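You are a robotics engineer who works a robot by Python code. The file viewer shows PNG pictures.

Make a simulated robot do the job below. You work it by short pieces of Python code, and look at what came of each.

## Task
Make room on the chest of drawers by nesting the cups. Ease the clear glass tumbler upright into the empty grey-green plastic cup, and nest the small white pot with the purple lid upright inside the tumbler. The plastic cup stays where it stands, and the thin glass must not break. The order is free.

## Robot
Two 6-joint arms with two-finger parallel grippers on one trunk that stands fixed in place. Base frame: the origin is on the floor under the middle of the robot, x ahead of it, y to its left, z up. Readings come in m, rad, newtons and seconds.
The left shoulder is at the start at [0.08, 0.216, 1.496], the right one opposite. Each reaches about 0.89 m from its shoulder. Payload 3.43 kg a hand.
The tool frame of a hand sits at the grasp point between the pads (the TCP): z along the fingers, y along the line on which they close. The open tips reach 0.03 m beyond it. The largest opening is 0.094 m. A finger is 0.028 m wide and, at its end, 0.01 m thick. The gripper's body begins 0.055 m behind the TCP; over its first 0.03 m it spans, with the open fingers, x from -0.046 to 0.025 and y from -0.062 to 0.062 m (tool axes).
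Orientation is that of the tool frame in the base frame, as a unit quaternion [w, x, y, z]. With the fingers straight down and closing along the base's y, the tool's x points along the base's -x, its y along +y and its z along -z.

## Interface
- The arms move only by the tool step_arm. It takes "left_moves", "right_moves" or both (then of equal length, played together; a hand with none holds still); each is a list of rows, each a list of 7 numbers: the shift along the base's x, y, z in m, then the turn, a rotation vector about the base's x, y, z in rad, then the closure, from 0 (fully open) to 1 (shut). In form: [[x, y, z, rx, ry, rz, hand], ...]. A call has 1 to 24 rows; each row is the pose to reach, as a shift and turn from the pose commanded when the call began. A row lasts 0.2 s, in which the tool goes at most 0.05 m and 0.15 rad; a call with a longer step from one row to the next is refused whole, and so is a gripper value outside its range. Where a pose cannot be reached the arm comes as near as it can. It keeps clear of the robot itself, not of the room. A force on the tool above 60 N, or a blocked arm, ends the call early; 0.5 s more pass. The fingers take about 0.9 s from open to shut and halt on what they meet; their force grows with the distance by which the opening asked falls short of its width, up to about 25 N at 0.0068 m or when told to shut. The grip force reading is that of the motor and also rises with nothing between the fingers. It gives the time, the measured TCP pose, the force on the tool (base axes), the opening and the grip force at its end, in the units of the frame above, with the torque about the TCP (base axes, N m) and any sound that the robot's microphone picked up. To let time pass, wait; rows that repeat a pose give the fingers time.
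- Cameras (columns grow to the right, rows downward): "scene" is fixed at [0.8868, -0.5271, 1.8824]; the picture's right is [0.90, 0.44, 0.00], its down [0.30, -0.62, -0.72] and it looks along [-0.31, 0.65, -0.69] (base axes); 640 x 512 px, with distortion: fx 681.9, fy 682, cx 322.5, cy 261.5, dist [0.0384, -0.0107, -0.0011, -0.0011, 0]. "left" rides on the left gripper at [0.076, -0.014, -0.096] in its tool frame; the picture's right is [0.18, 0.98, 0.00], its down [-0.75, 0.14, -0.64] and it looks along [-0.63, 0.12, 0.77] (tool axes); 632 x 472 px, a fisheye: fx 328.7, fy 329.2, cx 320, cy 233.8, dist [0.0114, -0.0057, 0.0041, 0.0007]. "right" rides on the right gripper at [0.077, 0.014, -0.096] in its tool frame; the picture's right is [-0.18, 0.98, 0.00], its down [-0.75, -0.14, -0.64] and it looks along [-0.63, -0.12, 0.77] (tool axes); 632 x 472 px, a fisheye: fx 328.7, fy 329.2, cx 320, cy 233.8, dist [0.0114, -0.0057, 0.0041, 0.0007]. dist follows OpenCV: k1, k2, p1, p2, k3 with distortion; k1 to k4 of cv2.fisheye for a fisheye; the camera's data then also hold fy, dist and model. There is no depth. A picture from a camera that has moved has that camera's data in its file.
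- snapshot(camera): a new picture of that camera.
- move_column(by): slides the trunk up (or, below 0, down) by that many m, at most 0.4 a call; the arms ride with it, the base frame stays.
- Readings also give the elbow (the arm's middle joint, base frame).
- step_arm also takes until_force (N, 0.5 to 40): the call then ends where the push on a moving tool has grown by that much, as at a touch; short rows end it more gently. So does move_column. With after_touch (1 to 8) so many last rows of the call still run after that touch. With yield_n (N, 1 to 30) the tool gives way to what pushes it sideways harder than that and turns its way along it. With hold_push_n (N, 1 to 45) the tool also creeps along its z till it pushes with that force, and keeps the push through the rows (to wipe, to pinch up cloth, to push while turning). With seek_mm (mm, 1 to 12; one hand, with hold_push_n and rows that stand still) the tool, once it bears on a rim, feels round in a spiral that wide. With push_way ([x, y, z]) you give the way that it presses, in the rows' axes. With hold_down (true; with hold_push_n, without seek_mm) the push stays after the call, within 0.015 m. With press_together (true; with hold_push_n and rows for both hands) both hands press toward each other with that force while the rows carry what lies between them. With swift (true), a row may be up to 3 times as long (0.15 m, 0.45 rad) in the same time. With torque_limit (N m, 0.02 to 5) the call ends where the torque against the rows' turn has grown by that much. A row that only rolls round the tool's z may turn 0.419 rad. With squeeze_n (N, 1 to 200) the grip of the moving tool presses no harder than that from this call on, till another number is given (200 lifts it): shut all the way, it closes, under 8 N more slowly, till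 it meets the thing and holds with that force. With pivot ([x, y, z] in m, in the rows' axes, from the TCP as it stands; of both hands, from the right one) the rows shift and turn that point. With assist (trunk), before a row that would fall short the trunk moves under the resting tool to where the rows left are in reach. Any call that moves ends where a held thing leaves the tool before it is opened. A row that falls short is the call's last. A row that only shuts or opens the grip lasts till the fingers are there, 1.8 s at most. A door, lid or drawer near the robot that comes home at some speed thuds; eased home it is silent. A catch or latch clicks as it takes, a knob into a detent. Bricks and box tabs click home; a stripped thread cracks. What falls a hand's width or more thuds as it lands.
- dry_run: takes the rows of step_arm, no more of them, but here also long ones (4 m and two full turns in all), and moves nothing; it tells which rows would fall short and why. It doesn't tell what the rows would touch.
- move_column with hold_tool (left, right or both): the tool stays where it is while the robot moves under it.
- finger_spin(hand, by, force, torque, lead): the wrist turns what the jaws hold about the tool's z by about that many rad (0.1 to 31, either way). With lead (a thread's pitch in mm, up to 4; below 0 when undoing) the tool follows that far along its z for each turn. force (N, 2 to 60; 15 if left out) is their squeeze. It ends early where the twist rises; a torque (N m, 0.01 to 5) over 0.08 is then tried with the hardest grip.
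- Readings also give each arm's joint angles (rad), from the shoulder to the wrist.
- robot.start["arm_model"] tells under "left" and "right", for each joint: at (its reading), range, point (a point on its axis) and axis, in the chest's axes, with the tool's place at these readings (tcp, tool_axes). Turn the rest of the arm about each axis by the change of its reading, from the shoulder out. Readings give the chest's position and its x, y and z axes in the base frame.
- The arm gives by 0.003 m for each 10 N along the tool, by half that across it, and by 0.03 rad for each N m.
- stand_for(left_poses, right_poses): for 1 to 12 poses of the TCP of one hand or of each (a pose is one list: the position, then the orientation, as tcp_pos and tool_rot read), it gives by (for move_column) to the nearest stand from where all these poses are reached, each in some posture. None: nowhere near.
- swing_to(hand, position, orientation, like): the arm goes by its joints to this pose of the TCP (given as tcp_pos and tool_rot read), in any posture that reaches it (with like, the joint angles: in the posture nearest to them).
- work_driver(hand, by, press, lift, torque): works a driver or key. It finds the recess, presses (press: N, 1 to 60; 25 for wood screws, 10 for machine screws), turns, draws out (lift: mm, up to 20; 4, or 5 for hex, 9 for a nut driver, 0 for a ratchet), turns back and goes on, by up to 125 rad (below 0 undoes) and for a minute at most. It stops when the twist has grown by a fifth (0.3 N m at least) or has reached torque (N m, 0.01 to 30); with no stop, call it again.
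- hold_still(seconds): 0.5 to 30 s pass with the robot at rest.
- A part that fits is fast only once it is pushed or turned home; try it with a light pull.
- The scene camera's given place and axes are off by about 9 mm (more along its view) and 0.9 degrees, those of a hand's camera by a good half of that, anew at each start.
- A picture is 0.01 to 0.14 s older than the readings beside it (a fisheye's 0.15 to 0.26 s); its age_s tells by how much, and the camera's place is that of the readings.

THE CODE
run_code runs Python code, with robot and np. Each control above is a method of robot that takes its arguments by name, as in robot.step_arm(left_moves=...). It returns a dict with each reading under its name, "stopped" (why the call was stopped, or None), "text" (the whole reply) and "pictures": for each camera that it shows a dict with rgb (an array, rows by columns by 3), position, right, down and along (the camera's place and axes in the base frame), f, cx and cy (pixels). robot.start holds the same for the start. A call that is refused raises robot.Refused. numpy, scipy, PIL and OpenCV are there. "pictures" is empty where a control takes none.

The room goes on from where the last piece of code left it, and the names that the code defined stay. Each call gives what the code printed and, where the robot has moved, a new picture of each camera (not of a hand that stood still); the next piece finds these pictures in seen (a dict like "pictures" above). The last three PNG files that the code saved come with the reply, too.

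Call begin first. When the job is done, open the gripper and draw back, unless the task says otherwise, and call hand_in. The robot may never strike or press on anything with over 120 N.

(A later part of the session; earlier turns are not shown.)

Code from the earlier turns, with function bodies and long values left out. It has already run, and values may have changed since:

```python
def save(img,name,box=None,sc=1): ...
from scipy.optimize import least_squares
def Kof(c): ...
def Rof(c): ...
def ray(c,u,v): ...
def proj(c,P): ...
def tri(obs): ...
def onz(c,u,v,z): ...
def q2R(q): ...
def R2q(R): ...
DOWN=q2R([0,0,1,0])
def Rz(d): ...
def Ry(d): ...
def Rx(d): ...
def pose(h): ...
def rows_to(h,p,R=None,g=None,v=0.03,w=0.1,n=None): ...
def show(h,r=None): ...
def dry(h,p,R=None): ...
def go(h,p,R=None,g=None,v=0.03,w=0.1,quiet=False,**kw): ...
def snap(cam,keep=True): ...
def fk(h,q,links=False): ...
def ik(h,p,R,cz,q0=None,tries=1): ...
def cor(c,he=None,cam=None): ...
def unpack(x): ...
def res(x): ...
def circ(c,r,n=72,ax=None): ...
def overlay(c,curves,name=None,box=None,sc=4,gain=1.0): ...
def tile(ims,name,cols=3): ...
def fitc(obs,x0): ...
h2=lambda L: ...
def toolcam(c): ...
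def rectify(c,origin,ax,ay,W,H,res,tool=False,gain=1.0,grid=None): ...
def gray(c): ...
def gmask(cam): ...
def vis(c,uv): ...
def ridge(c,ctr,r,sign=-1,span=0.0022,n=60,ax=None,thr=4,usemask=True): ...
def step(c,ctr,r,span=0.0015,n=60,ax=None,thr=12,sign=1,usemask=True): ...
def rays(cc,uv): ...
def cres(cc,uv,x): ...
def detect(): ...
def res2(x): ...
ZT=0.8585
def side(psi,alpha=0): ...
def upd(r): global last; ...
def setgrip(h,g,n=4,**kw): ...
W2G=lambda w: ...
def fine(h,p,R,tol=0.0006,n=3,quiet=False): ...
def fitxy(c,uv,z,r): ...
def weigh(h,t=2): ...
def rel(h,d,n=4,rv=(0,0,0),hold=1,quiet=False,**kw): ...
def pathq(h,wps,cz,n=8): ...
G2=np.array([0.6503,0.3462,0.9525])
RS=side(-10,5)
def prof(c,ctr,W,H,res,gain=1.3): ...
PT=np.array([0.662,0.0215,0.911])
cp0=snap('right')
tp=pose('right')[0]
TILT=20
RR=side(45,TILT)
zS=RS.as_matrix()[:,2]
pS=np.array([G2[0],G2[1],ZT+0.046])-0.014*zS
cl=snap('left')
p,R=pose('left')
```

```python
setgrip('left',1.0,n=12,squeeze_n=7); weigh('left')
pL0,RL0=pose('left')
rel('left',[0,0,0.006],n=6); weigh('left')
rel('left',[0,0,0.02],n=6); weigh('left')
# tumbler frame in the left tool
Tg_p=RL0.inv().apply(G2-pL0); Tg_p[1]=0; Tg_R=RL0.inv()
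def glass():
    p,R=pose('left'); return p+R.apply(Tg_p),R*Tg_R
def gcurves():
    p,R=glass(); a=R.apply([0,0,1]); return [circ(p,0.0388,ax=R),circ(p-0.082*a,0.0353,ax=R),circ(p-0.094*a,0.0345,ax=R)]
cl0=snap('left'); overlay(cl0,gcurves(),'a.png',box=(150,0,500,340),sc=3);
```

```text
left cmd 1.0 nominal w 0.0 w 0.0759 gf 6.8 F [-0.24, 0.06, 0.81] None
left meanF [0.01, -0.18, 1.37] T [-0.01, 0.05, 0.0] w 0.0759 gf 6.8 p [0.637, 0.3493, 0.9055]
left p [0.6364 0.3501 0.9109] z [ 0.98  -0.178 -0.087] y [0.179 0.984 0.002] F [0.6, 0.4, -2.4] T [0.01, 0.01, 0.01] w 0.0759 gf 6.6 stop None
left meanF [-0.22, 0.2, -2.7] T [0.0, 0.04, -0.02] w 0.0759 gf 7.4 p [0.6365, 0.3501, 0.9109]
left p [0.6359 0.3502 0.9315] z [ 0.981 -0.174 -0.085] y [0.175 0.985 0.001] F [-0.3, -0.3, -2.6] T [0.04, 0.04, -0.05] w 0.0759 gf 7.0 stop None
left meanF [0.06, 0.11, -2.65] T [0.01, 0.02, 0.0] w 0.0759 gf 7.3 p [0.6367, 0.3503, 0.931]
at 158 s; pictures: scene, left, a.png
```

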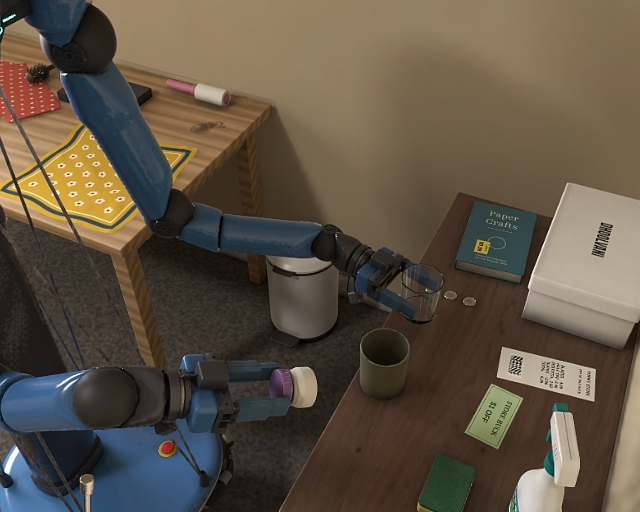

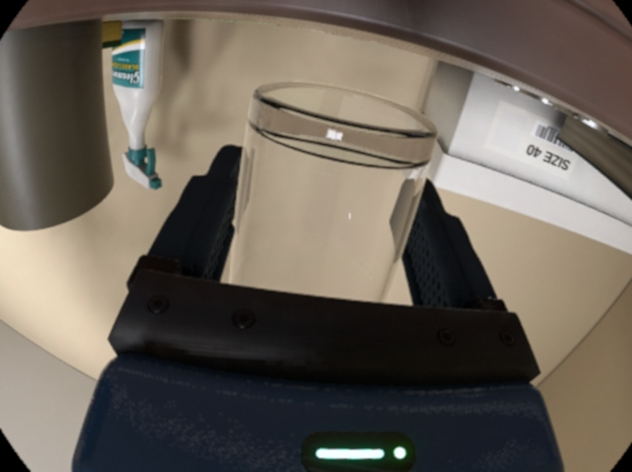

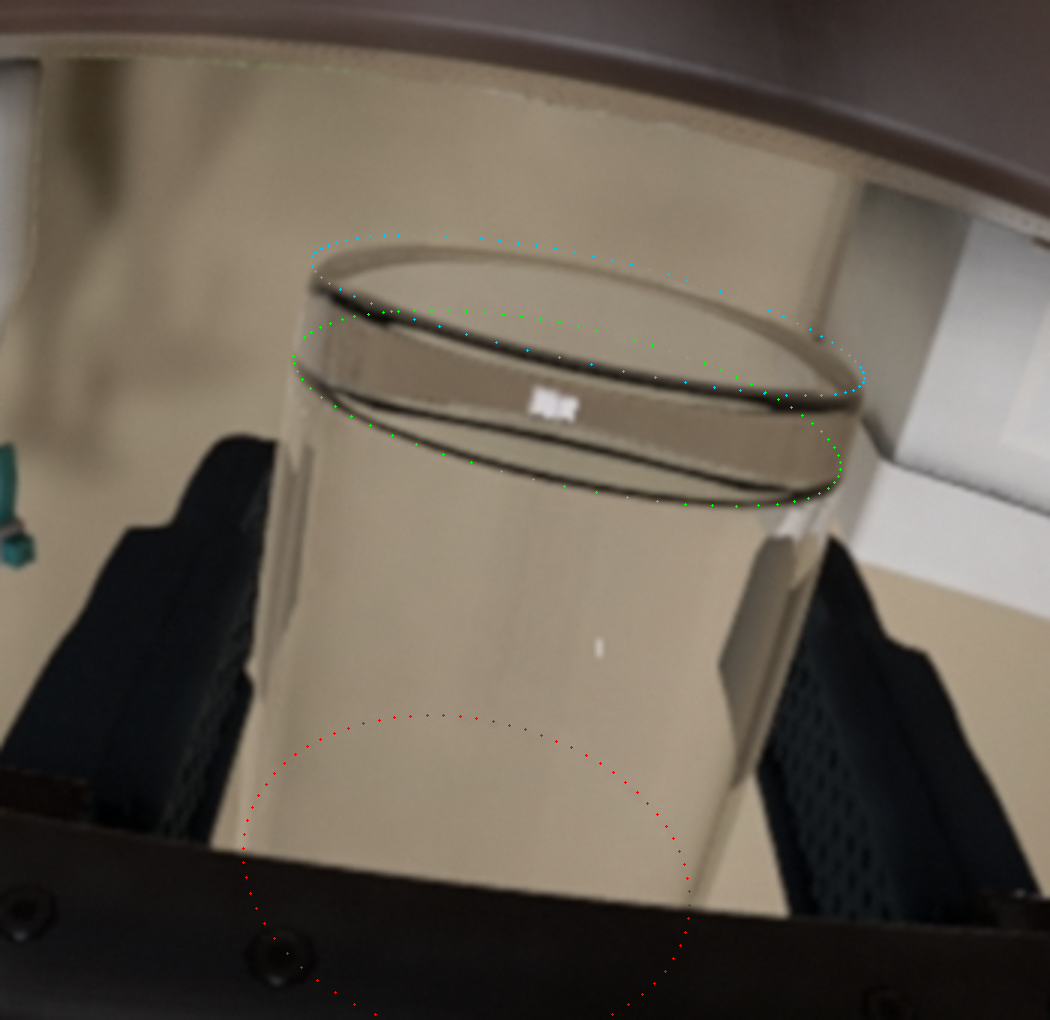

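```python
Tg_p=Tg_p+Tg_R.apply([0,0,0.0008])
rel('left',[0,0,0.012],n=3)
p,R=pose('left')
go('left',p,Rz(-10)*Rx(70)*side(0,5),w=0.06); weigh('left')
cl1=snap('left'); overlay(cl1,gcurves(),'a.png',box=(150,0,500,340),sc=3)
sc_=snap('scene',keep=False); overlay(sc_,gcurves(),'b.png',sc=8,gain=1.5);
```

```text
left p [0.6374 0.3493 0.942 ] z [ 0.98  -0.177 -0.087] y [0.178 0.984 0.001] F [-0.3, 0.6, -3.2] T [0.0, 0.02, 0.0] w 0.0759 gf 7.1 stop None
left p [0.6361 0.3499 0.9427] z [ 0.995 -0.095 -0.024] y [0.055 0.335 0.941] F [0.6, -0.2, -2.9] T [-0.02, 0.05, -0.03] w 0.0759 gf 6.4 stop None
left meanF [-0.08, 0.05, -2.81] T [-0.02, 0.04, 0.02] w 0.0759 gf 6.8 p [0.6359, 0.3499, 0.9426]
at 166 s; pictures: scene, left, a.png, b.png
```

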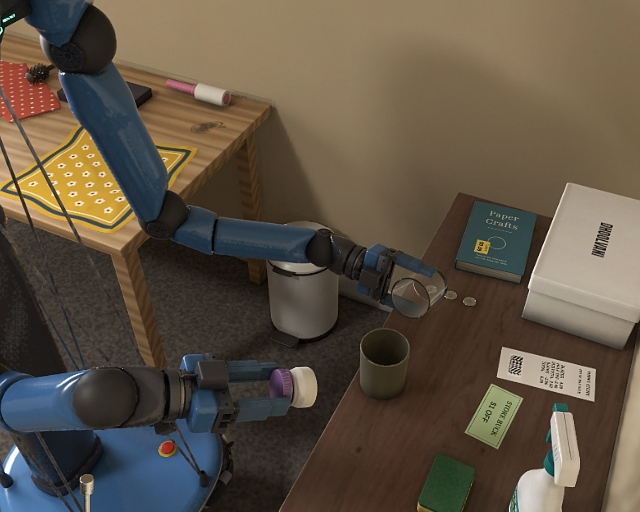

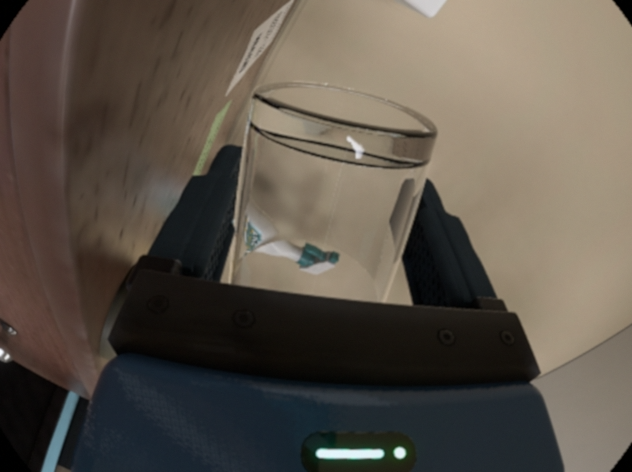

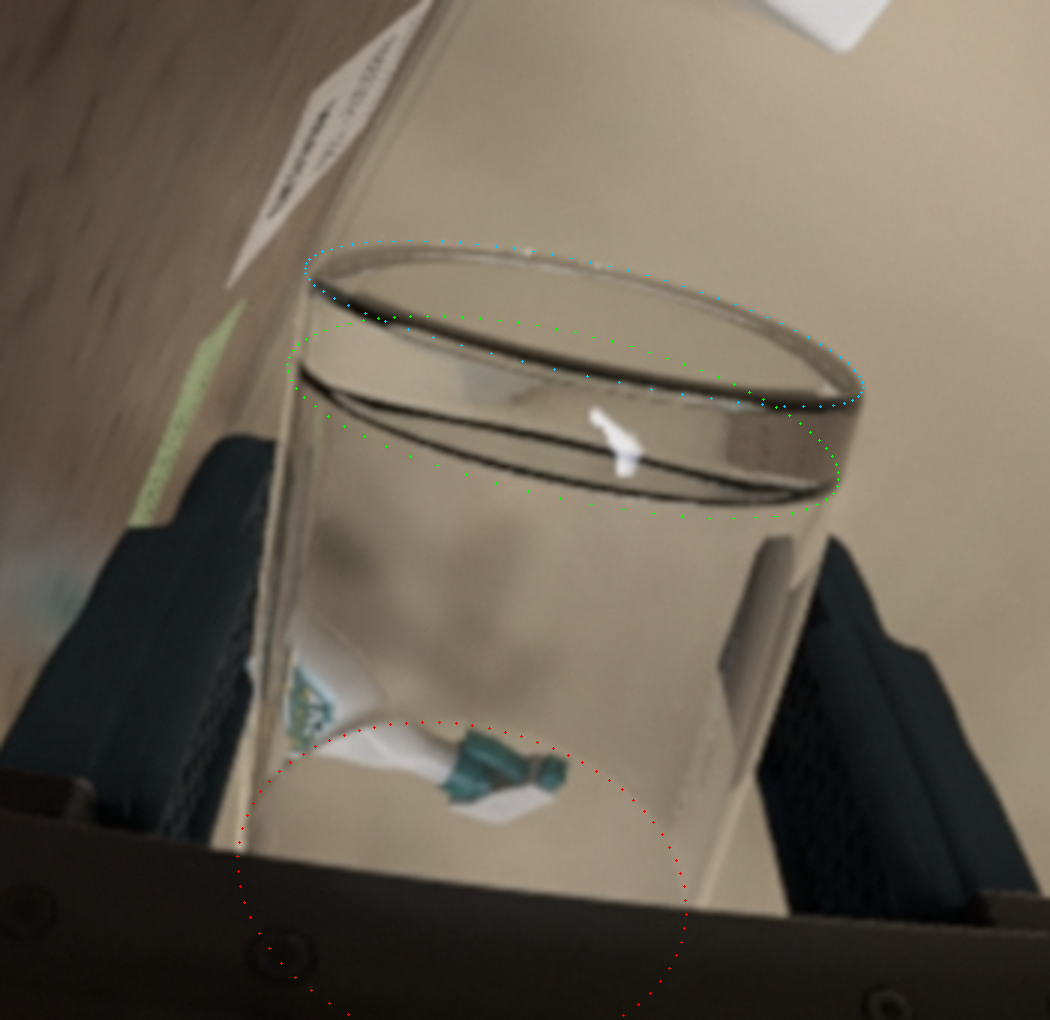

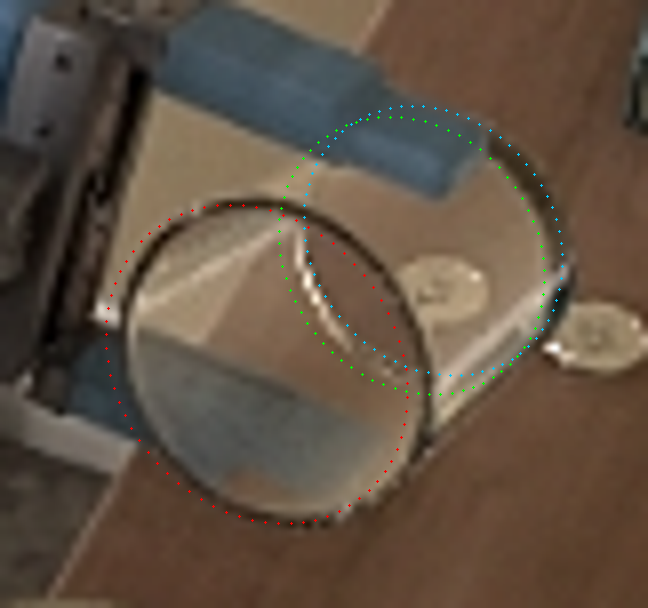

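```python
RM=Rz(-45)*Rx(70)*side(0,5)
M=np.array([0.665,0.045,1.085]); pM=M-RM.apply(Tg_p); print(pM,(RM*Tg_R).apply([0,0,1]))
zR=RR.as_matrix()[:,2]; xR=RR.as_matrix()[:,0]
pW=M-0.145*zR+0.005*xR; print(pW)
go('right',pW,RR,v=0.015)
p,R=pose('left')
go('left',[p[0],p[1],1.075],R,v=0.012)
print(dry('left',pM,RM))
go('left',pM,RM,v=0.015,w=0.05); weigh('left')
cr=snap('right'); overlay(cr,gcurves(),'a.png',box=(200,0,450,250),sc=4,gain=1.2)
cl=snap('left'); overlay(cl,gcurves(),'b.png',box=(150,0,500,340),sc=3);
```

```text
[0.6869 0.0865 1.0687] [-0.6608 -0.6676  0.343 ]
[ 0.5674 -0.0526  1.1299]
right p [ 0.5664 -0.0522  1.1282] z [ 0.67   0.662 -0.336] y [-0.702  0.712  0.001] F [0.0, -0.6, 0.1] T [-0.02, 0.03, 0.0] w 0.0506 gf 14.8 stop None
left p [0.6369 0.3498 1.076 ] z [ 0.995 -0.095 -0.025] y [0.056 0.338 0.94 ] F [0.0, 0.0, -2.1] T [-0.03, 0.06, 0.03] w 0.0759 gf 7.1 stop None
every row is in reach
left p [0.6857 0.0862 1.0687] z [ 0.762 -0.647 -0.032] y [0.242 0.239 0.94 ] F [0.3, -0.1, -2.9] T [-0.01, 0.05, 0.02] w 0.0759 gf 6.7 stop None
left meanF [0.1, -0.03, -2.55] T [0.03, 0.06, 0.0] w 0.0759 gf 7.1 p [0.6857, 0.0863, 1.0687]
at 178 s; pictures: scene, right, left, a.png, b.png
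```

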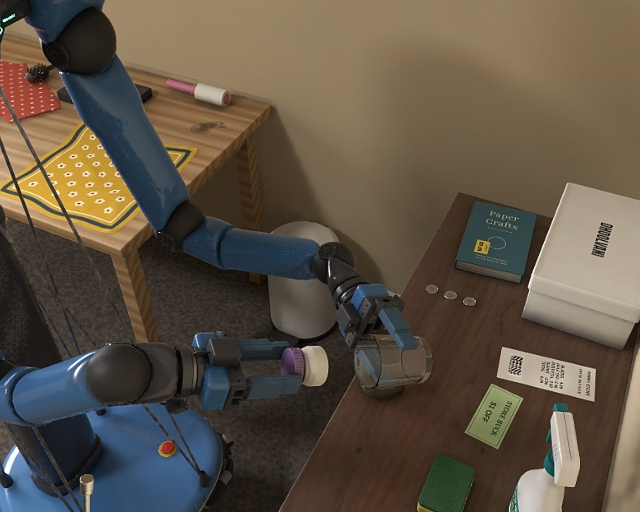

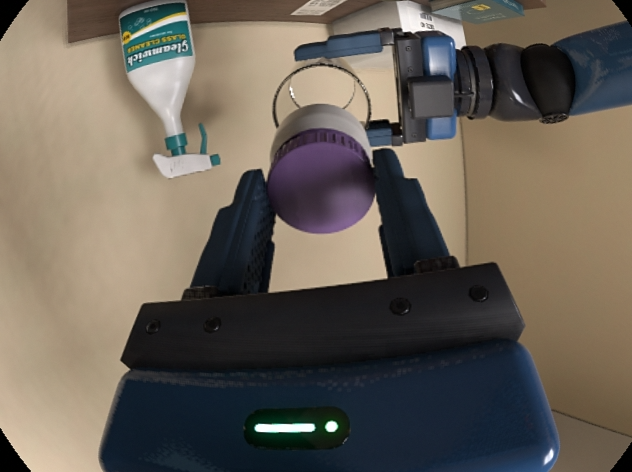

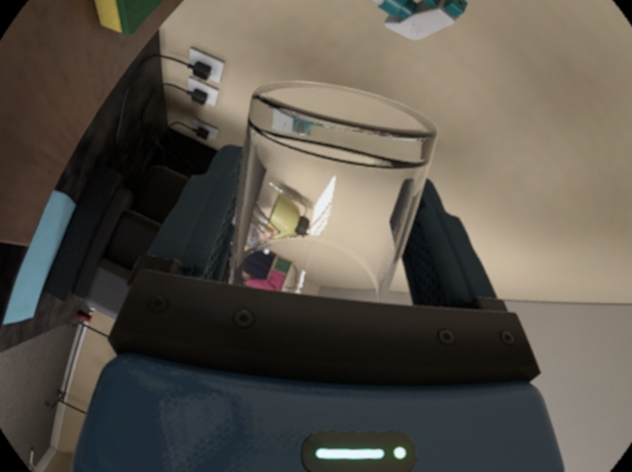

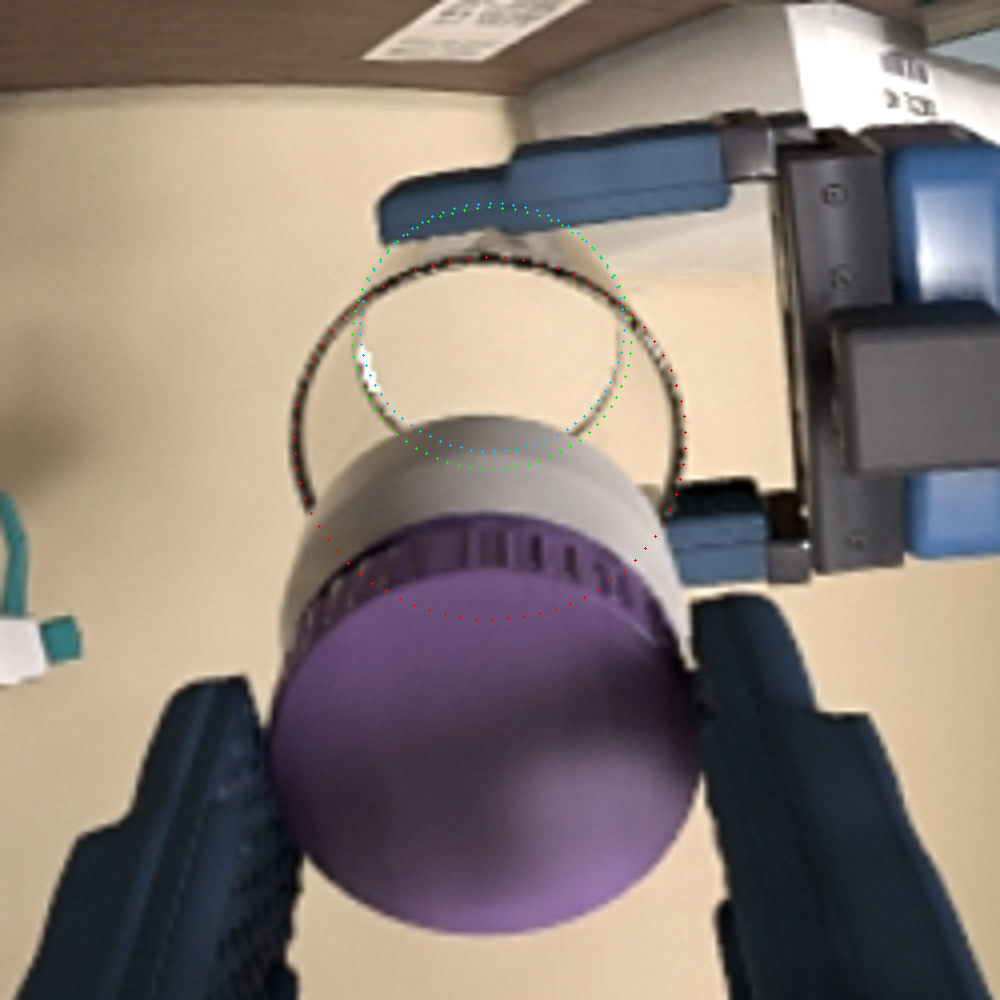

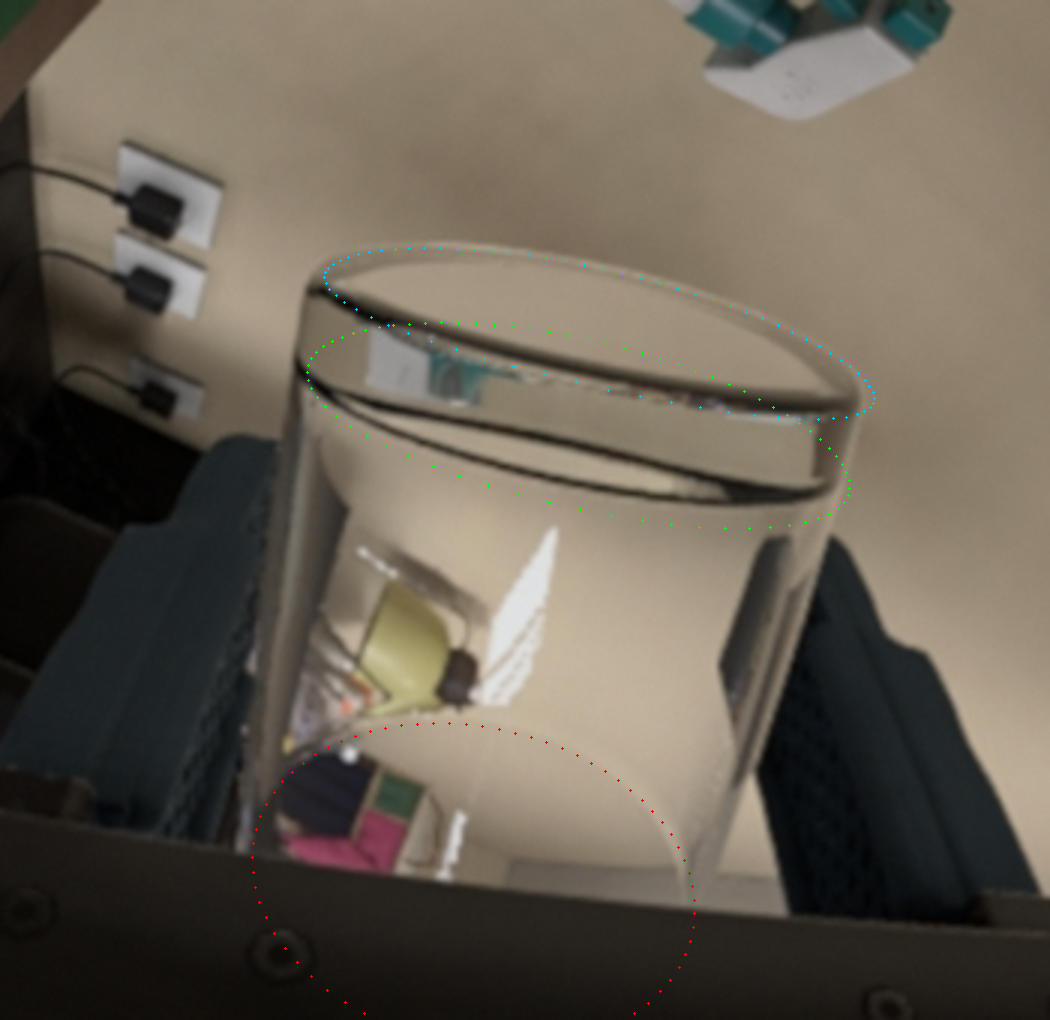

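```python
def rimfit(c,lim=None):
    p,R=glass(); cc=cor(c)
    uv=ridge(c,p,0.0386,span=.004,ax=R,n=90,thr=15,usemask=False)
    if lim is not None: uv=uv[lim(uv)]
    def f(x):
        d=rays(cc,uv); a=R.apply([0,0,1]); P=cc['position']+d*((x-cc['position'])@a/(d@a))[:,None]
        return np.r_[(np.linalg.norm(P-x,axis=1)-0.0386)/0.0003,(x-p)/0.002]
    o=least_squares(f,p,loss='soft_l1',x_scale=.001)
    Ri=c['tR'].inv(); print(len(uv),'rim in right tool: fit',Ri.apply(o.x-c['tp']),'model',Ri.apply(p-c['tp']),'axis',Ri.apply(R.apply([0,0,1])),'res',np.median(np.abs(o.fun)))
    return o.x
rimfit(cr,lambda uv:uv[:,1]<122)
go('right',M-0.085*zR+0.005*xR,RR,v=0.006,until_force=2.5)
cr=snap('right'); rimfit(cr,lambda uv:uv[:,1]<135); overlay(cr,gcurves(),'a.png',box=(200,0,450,250),sc=4,gain=1.2)
save(snap('scene',False)['rgb'],'b.png',(260,290,460,430),6)
```

```text
52 rim in right tool: fit [-0.0067 -0.0004  0.1492] model [-0.0057  0.0004  0.1442] axis [-0.0059 -0.0106 -0.9999] res 0.446678969192015
right p [ 0.6072 -0.0149  1.1117] z [ 0.66   0.666 -0.349] y [-0.711  0.703 -0.002] F [0.2, 0.1, 0.0] T [-0.02, 0.04, 0.04] w 0.0506 gf 14.6 stop None
42 rim in right tool: fit [-0.0037  0.0021  0.0902] model [-0.0031  0.0022  0.0862] axis [ 0.0073 -0.0061 -1.    ] res 0.39972541325689526
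at 182 s; pictures: scene, right, a.png, b.png
```

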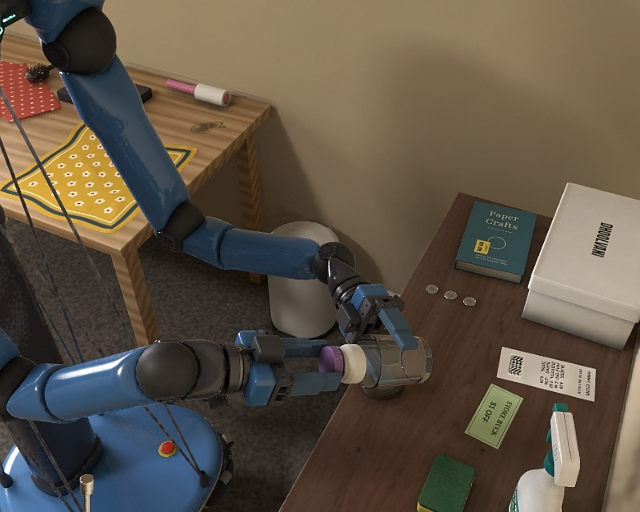

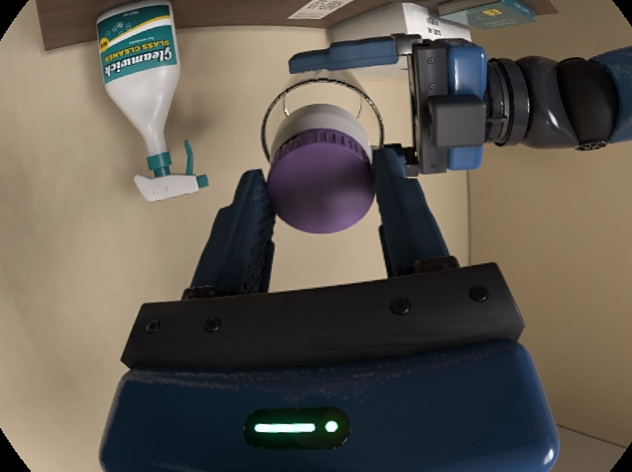

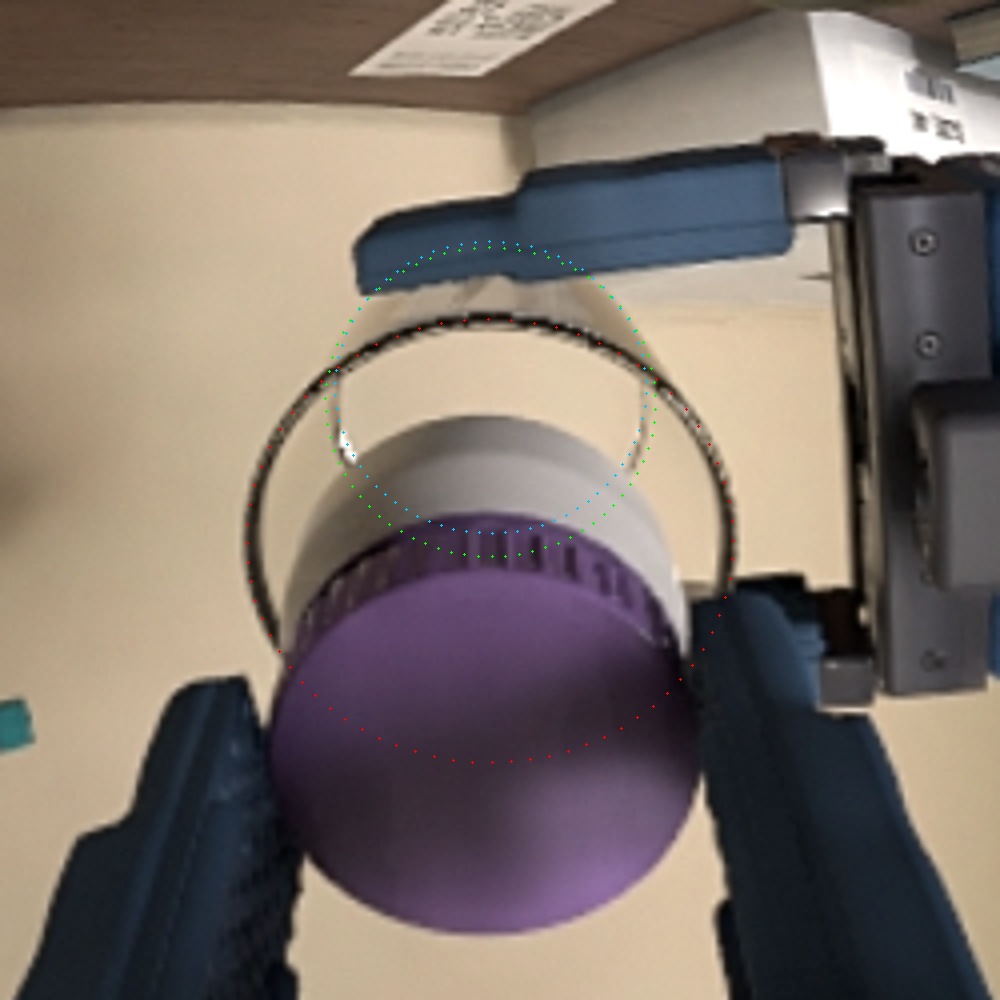

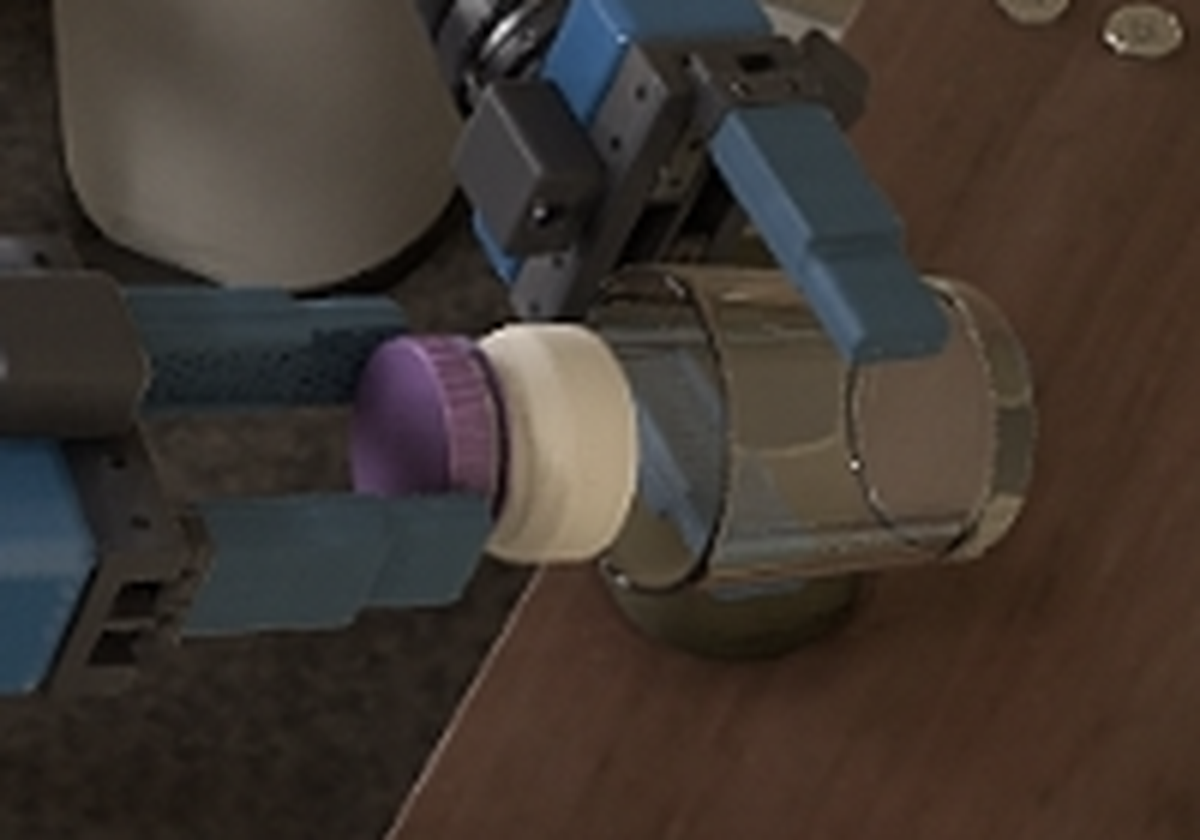

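```python
def rim_tool():
    p,R=pose('right'); return R.inv().apply(glass()[0]-p)
def tomouth(target,n=12,**kw):
    p,R=pose('right'); d=R.apply(rim_tool()-np.array(target)); r=rel('right',d,n=n,**kw); print('rim in tool',rim_tool()); return r
tomouth([-0.004,0,0.034],n=16,hold=0,until_force=2.0)
weigh('right'); weigh('left')
cr=snap('right'); rimfit(cr,lambda uv:uv[:,1]<150); overlay(cr,gcurves(),'a.png',box=(200,30,450,280),sc=4,gain=1.2)
save(snap('scene',False)['rgb'],'b.png',(280,290,480,430),6)
cl=snap('left'); overlay(cl,gcurves(),'c.png',box=(150,0,500,340),sc=3);
```

```text
right p [0.6397 0.0218 1.0917] z [ 0.662  0.664 -0.348] y [-0.709  0.705 -0.003] F [-1.1, -0.6, -0.3] T [-0.03, -0.01, -0.05] w 0.0506 gf 14.6 stop None
rim in tool [-0.0051 -0.001   0.0337]
right meanF [0.18, -0.04, -0.38] T [-0.01, 0.0, -0.01] w 0.0506 gf 15.1 p [0.6396, 0.0217, 1.0917]
left meanF [0.09, -0.02, -2.77] T [0.02, 0.03, 0.01] w 0.0759 gf 6.5 p [0.6857, 0.0863, 1.0686]
29 rim in right tool: fit [-0.0053 -0.0015  0.0353] model [-0.0051 -0.001   0.0337] axis [ 0.0073 -0.0061 -1.    ] res 0.5730284641398039
at 192 s; pictures: scene, right, a.png, b.png, c.png
```

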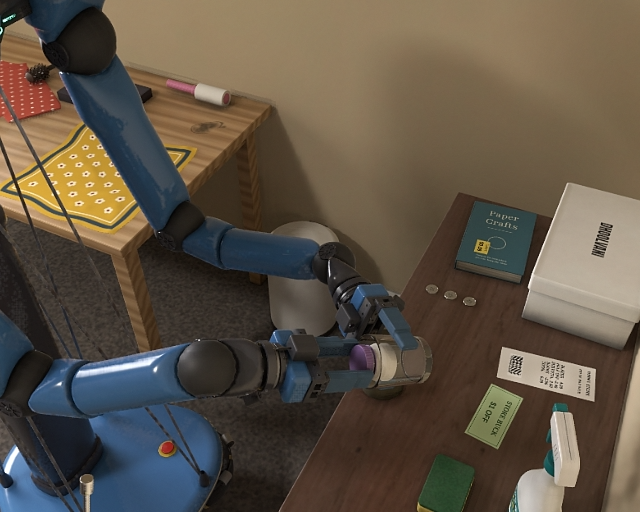

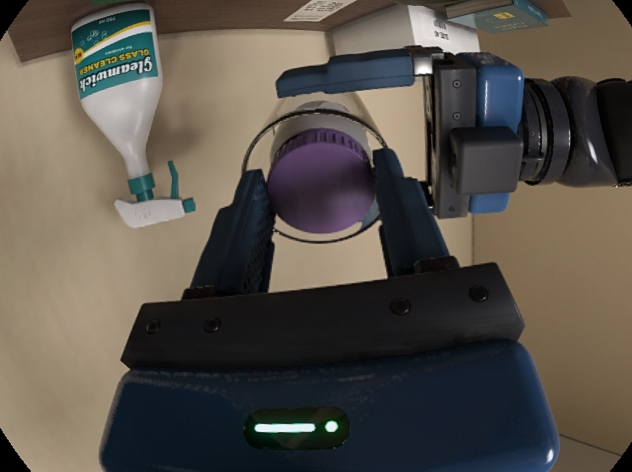

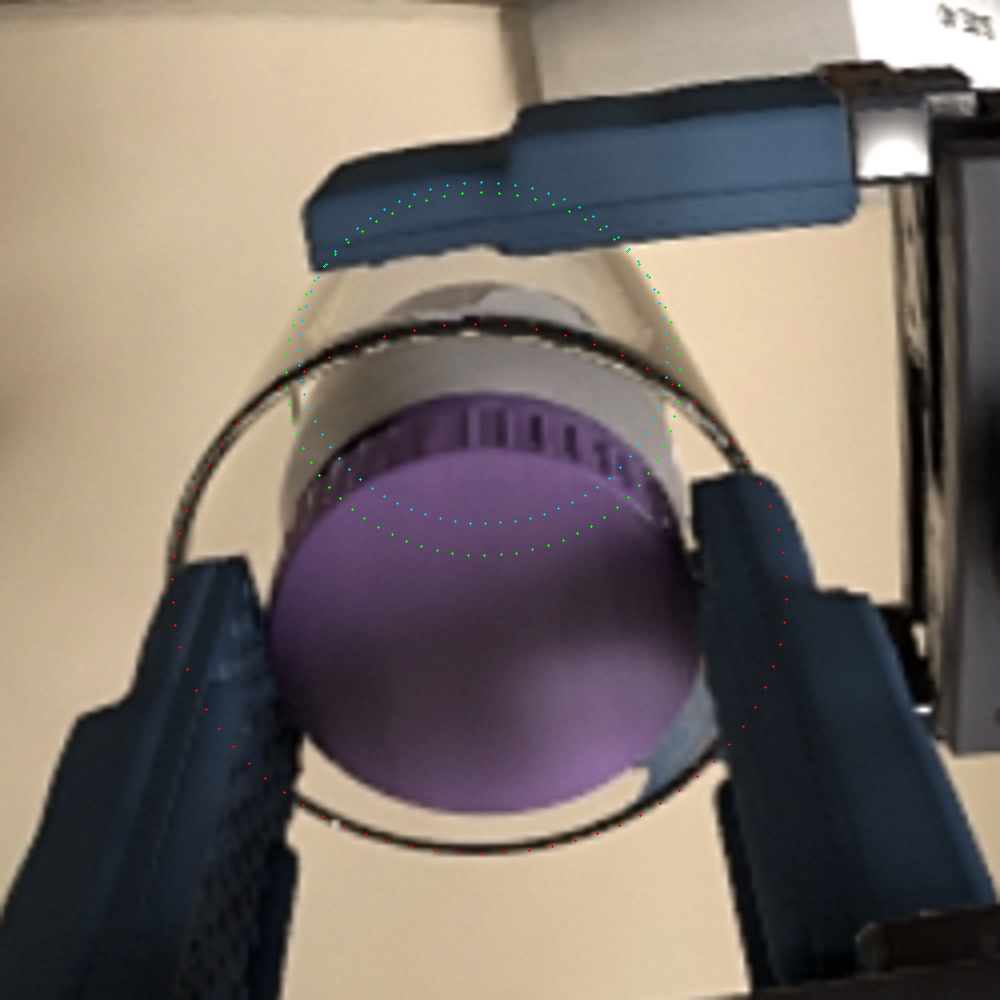

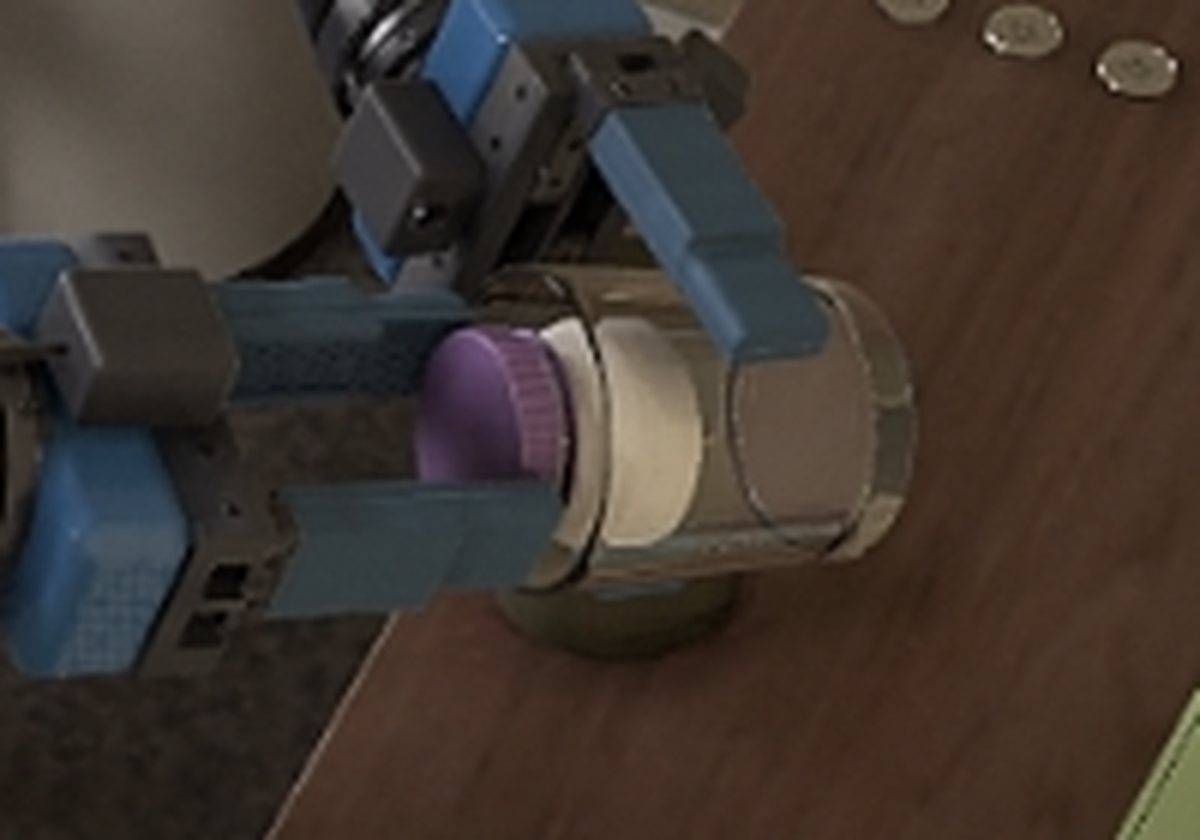

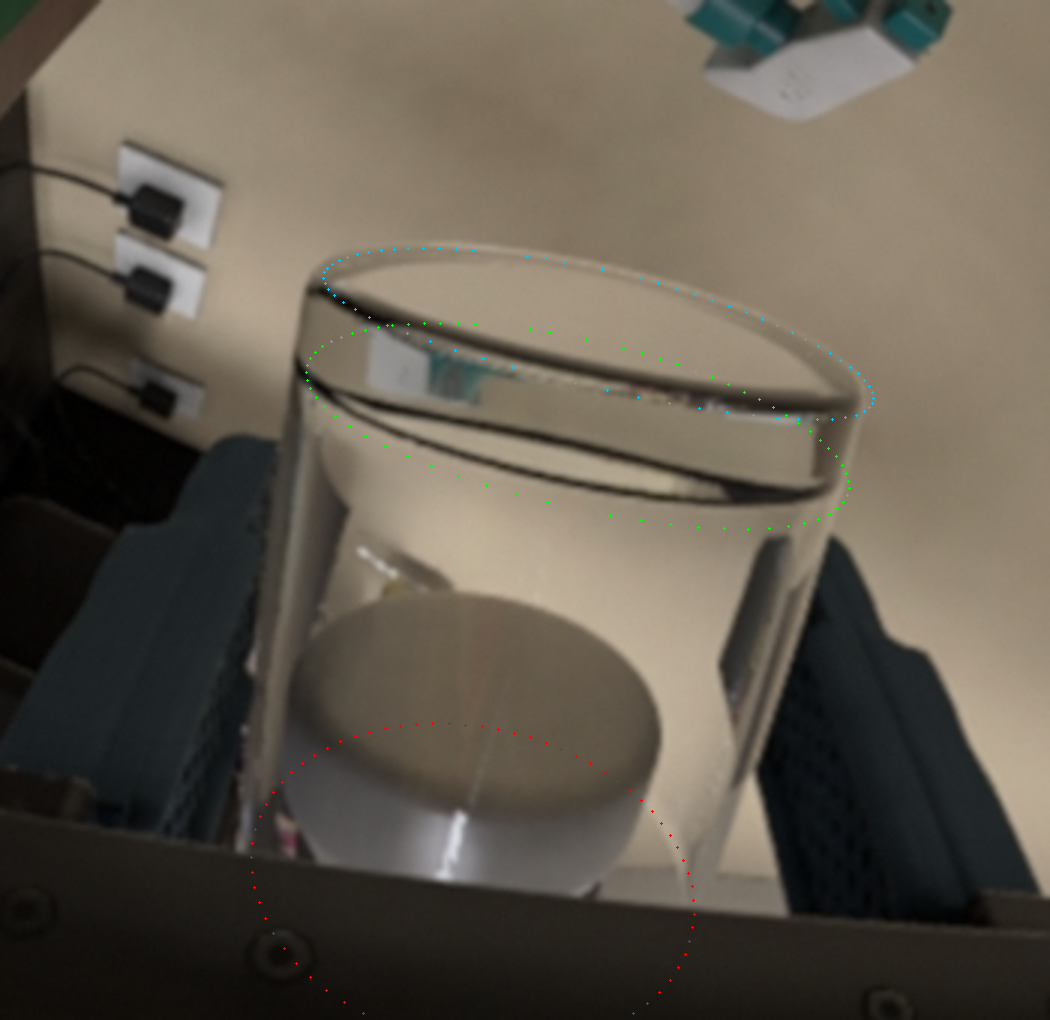

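```python
p,R=pose('right'); rel('right',R.apply([0.002,0,0.0028]),n=5,hold=0,until_force=1.6); print(rim_tool())
weigh('right',1.5)
cr0=snap('right')
setgrip('right',W2G(0.060),n=8)
weigh('left',2)
cr=snap('right'); tile([overlay(k,gcurves()[:1],box=(210,60,440,270),sc=3,gain=1.2) for k in (cr0,cr)],'a.png')
save(snap('scene',False)['rgb'],'b.png',(280,290,480,430),6)
cl=snap('left'); overlay(cl,gcurves()[:1],'c.png',box=(150,0,500,340),sc=3);
```

```text
right p [0.6397 0.0231 1.0903] z [ 0.662  0.664 -0.348] y [-0.709  0.705 -0.003] F [-1.1, 0.6, -1.4] T [-0.04, -0.02, 0.02] w 0.0506 gf 14.8 stop None
[-0.0061 -0.0019  0.0322]
right meanF [0.04, -0.21, -0.26] T [-0.01, 0.0, -0.02] w 0.0506 gf 14.7 p [0.6398, 0.023, 1.0905]
right cmd 0.3617 nominal w 0.06 w 0.0598 gf 0.1 F [0.17, -0.18, -0.26] None
left meanF [-0.16, -0.05, -2.83] T [-0.01, 0.06, 0.01] w 0.0759 gf 7.4 p [0.6857, 0.0863, 1.0686]
at 201 s; pictures: scene, right, a.png, b.png, c.png
```

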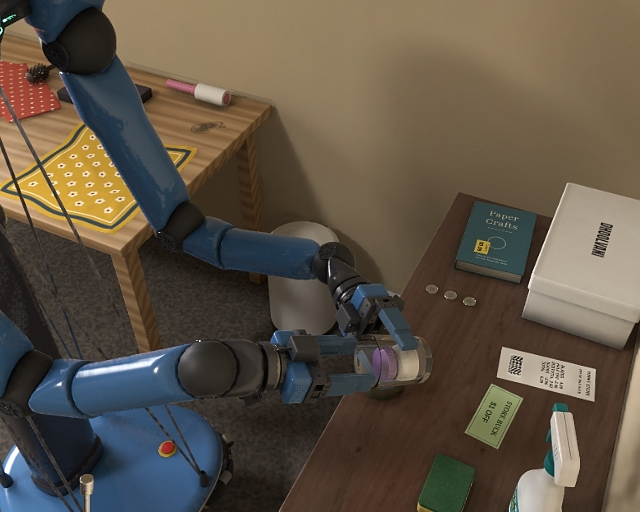

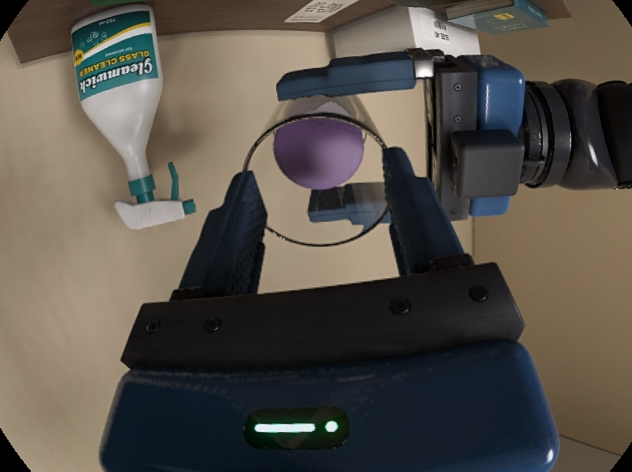

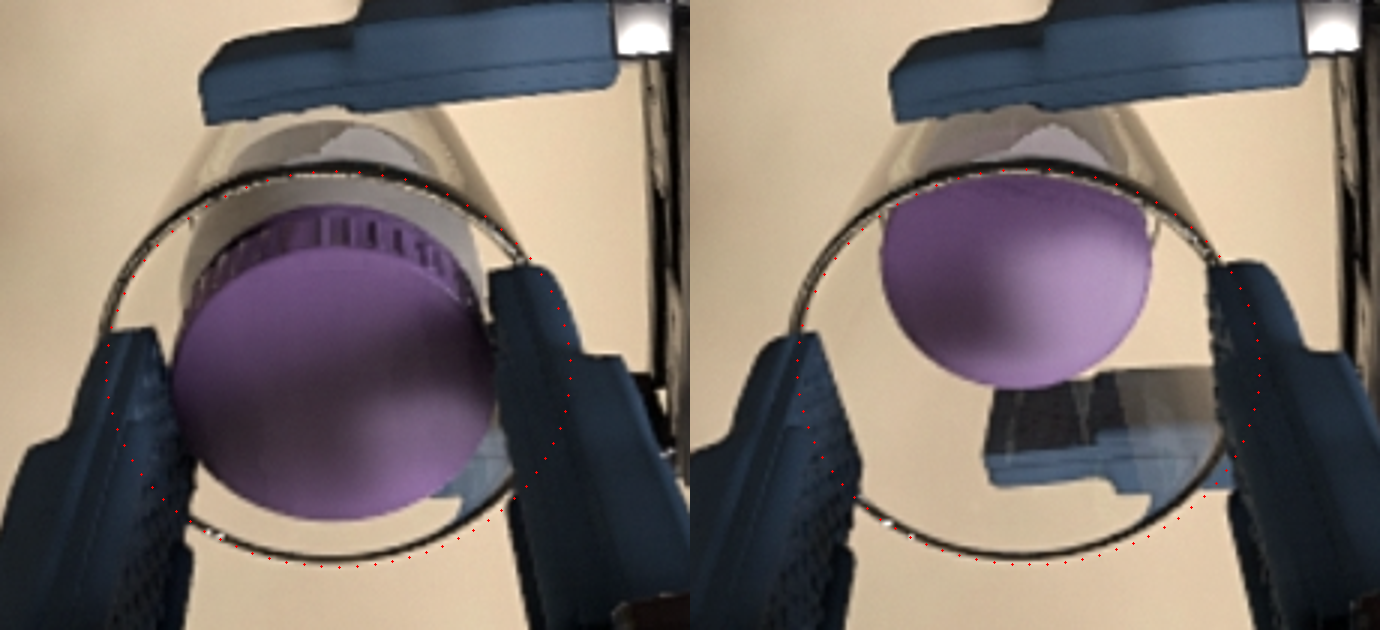

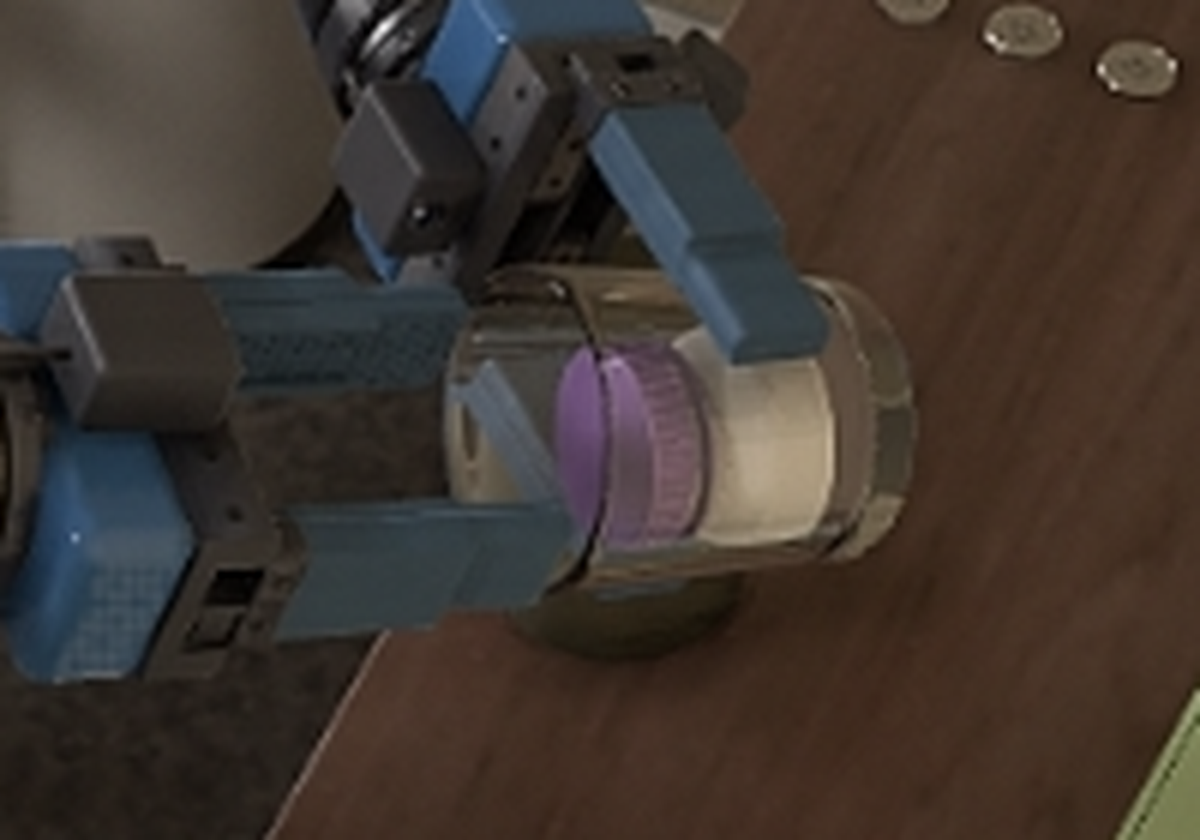

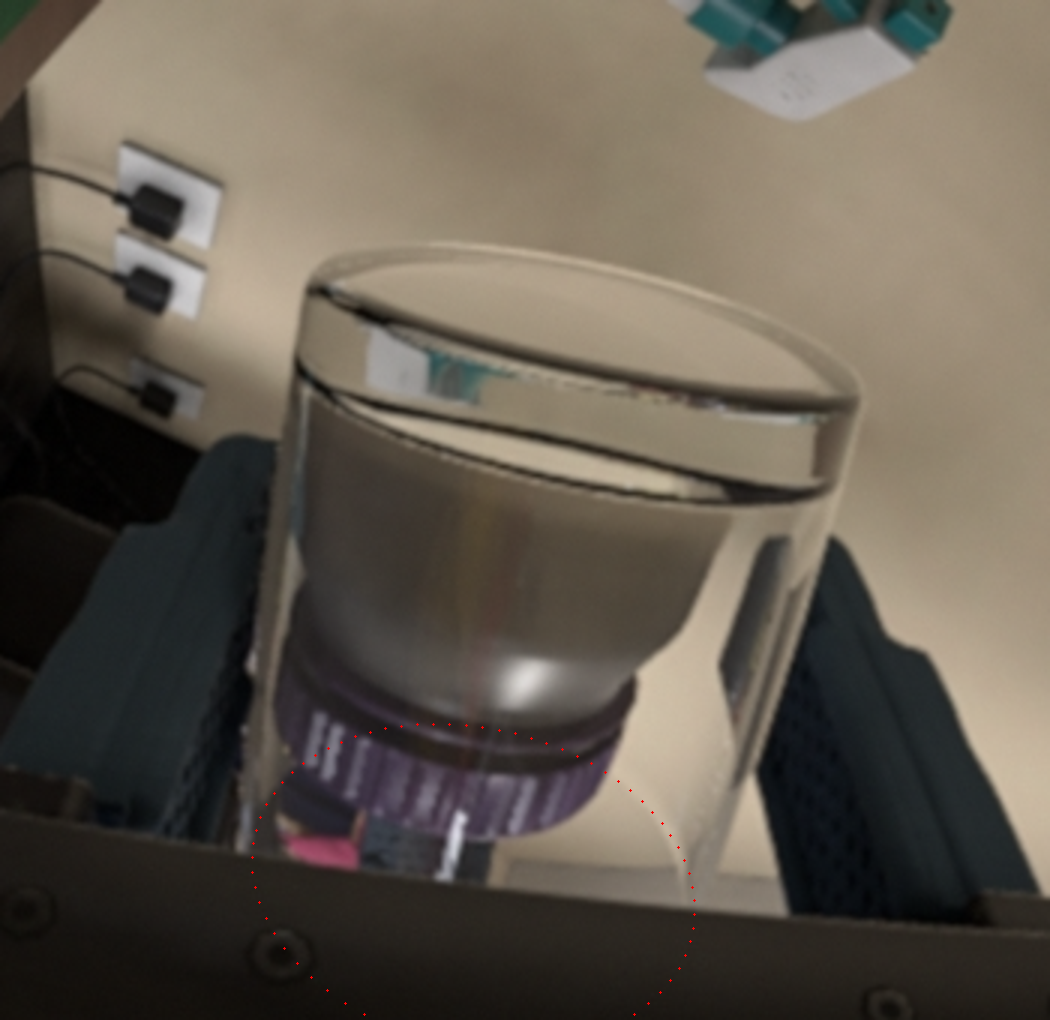

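```python
p,R=pose('right'); rel('right',R.apply([0,0,-0.06]),n=8)
print(dry('right',[0.54,-0.16,1.13],side(20,35)))
go('right',[0.54,-0.16,1.13],side(20,35),v=0.02,w=0.07)
p,R=pose('left')
print(dry('left',[0.64,0.33,1.075],Rz(-10)*Rx(50)*side(0,5)))
go('left',[0.64,0.33,1.075],Rz(-10)*Rx(50)*side(0,5),v=0.013,w=0.04)
go('left',[pL0[0],pL0[1],1.0],RS,v=0.012,w=0.04)
weigh('left')
cl=snap('left'); overlay(cl,gcurves(),'c.png',box=(150,0,500,340),sc=3)
save(snap('scene',False)['rgb'],'b.png',(330,190,490,350),6)
```

```text
right p [ 0.6008 -0.0164  1.1101] z [ 0.661  0.664 -0.349] y [-0.709  0.705 -0.003] F [-0.4, 0.8, 0.1] T [0.03, 0.02, 0.0] w 0.0598 gf 0.1 stop None
every row is in reach
right p [ 0.5402 -0.1638  1.1298] z [ 0.769  0.283 -0.573] y [-0.346  0.938 -0.001] F [-0.4, -1.1, -1.1] T [-0.01, 0.02, 0.02] w 0.0598 gf 0.1 stop None
every row is in reach
left p [0.64   0.331  1.0754] z [ 0.992 -0.109 -0.056] y [0.113 0.634 0.765] F [-0.3, -0.1, -2.6] T [-0.03, 0.05, -0.04] w 0.0759 gf 7.1 stop None
left p [0.6386 0.3485 0.9998] z [ 0.981 -0.174 -0.085] y [0.175 0.985 0.004] F [-0.7, -0.4, -3.3] T [0.01, 0.02, -0.02] w 0.0759 gf 6.6 stop None
left meanF [-0.15, 0.04, -3.02] T [0.0, 0.01, -0.04] w 0.0759 gf 6.5 p [0.6374, 0.3481, 1.0011]
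at 217 s; pictures: scene, right, left, c.png, b.png
```

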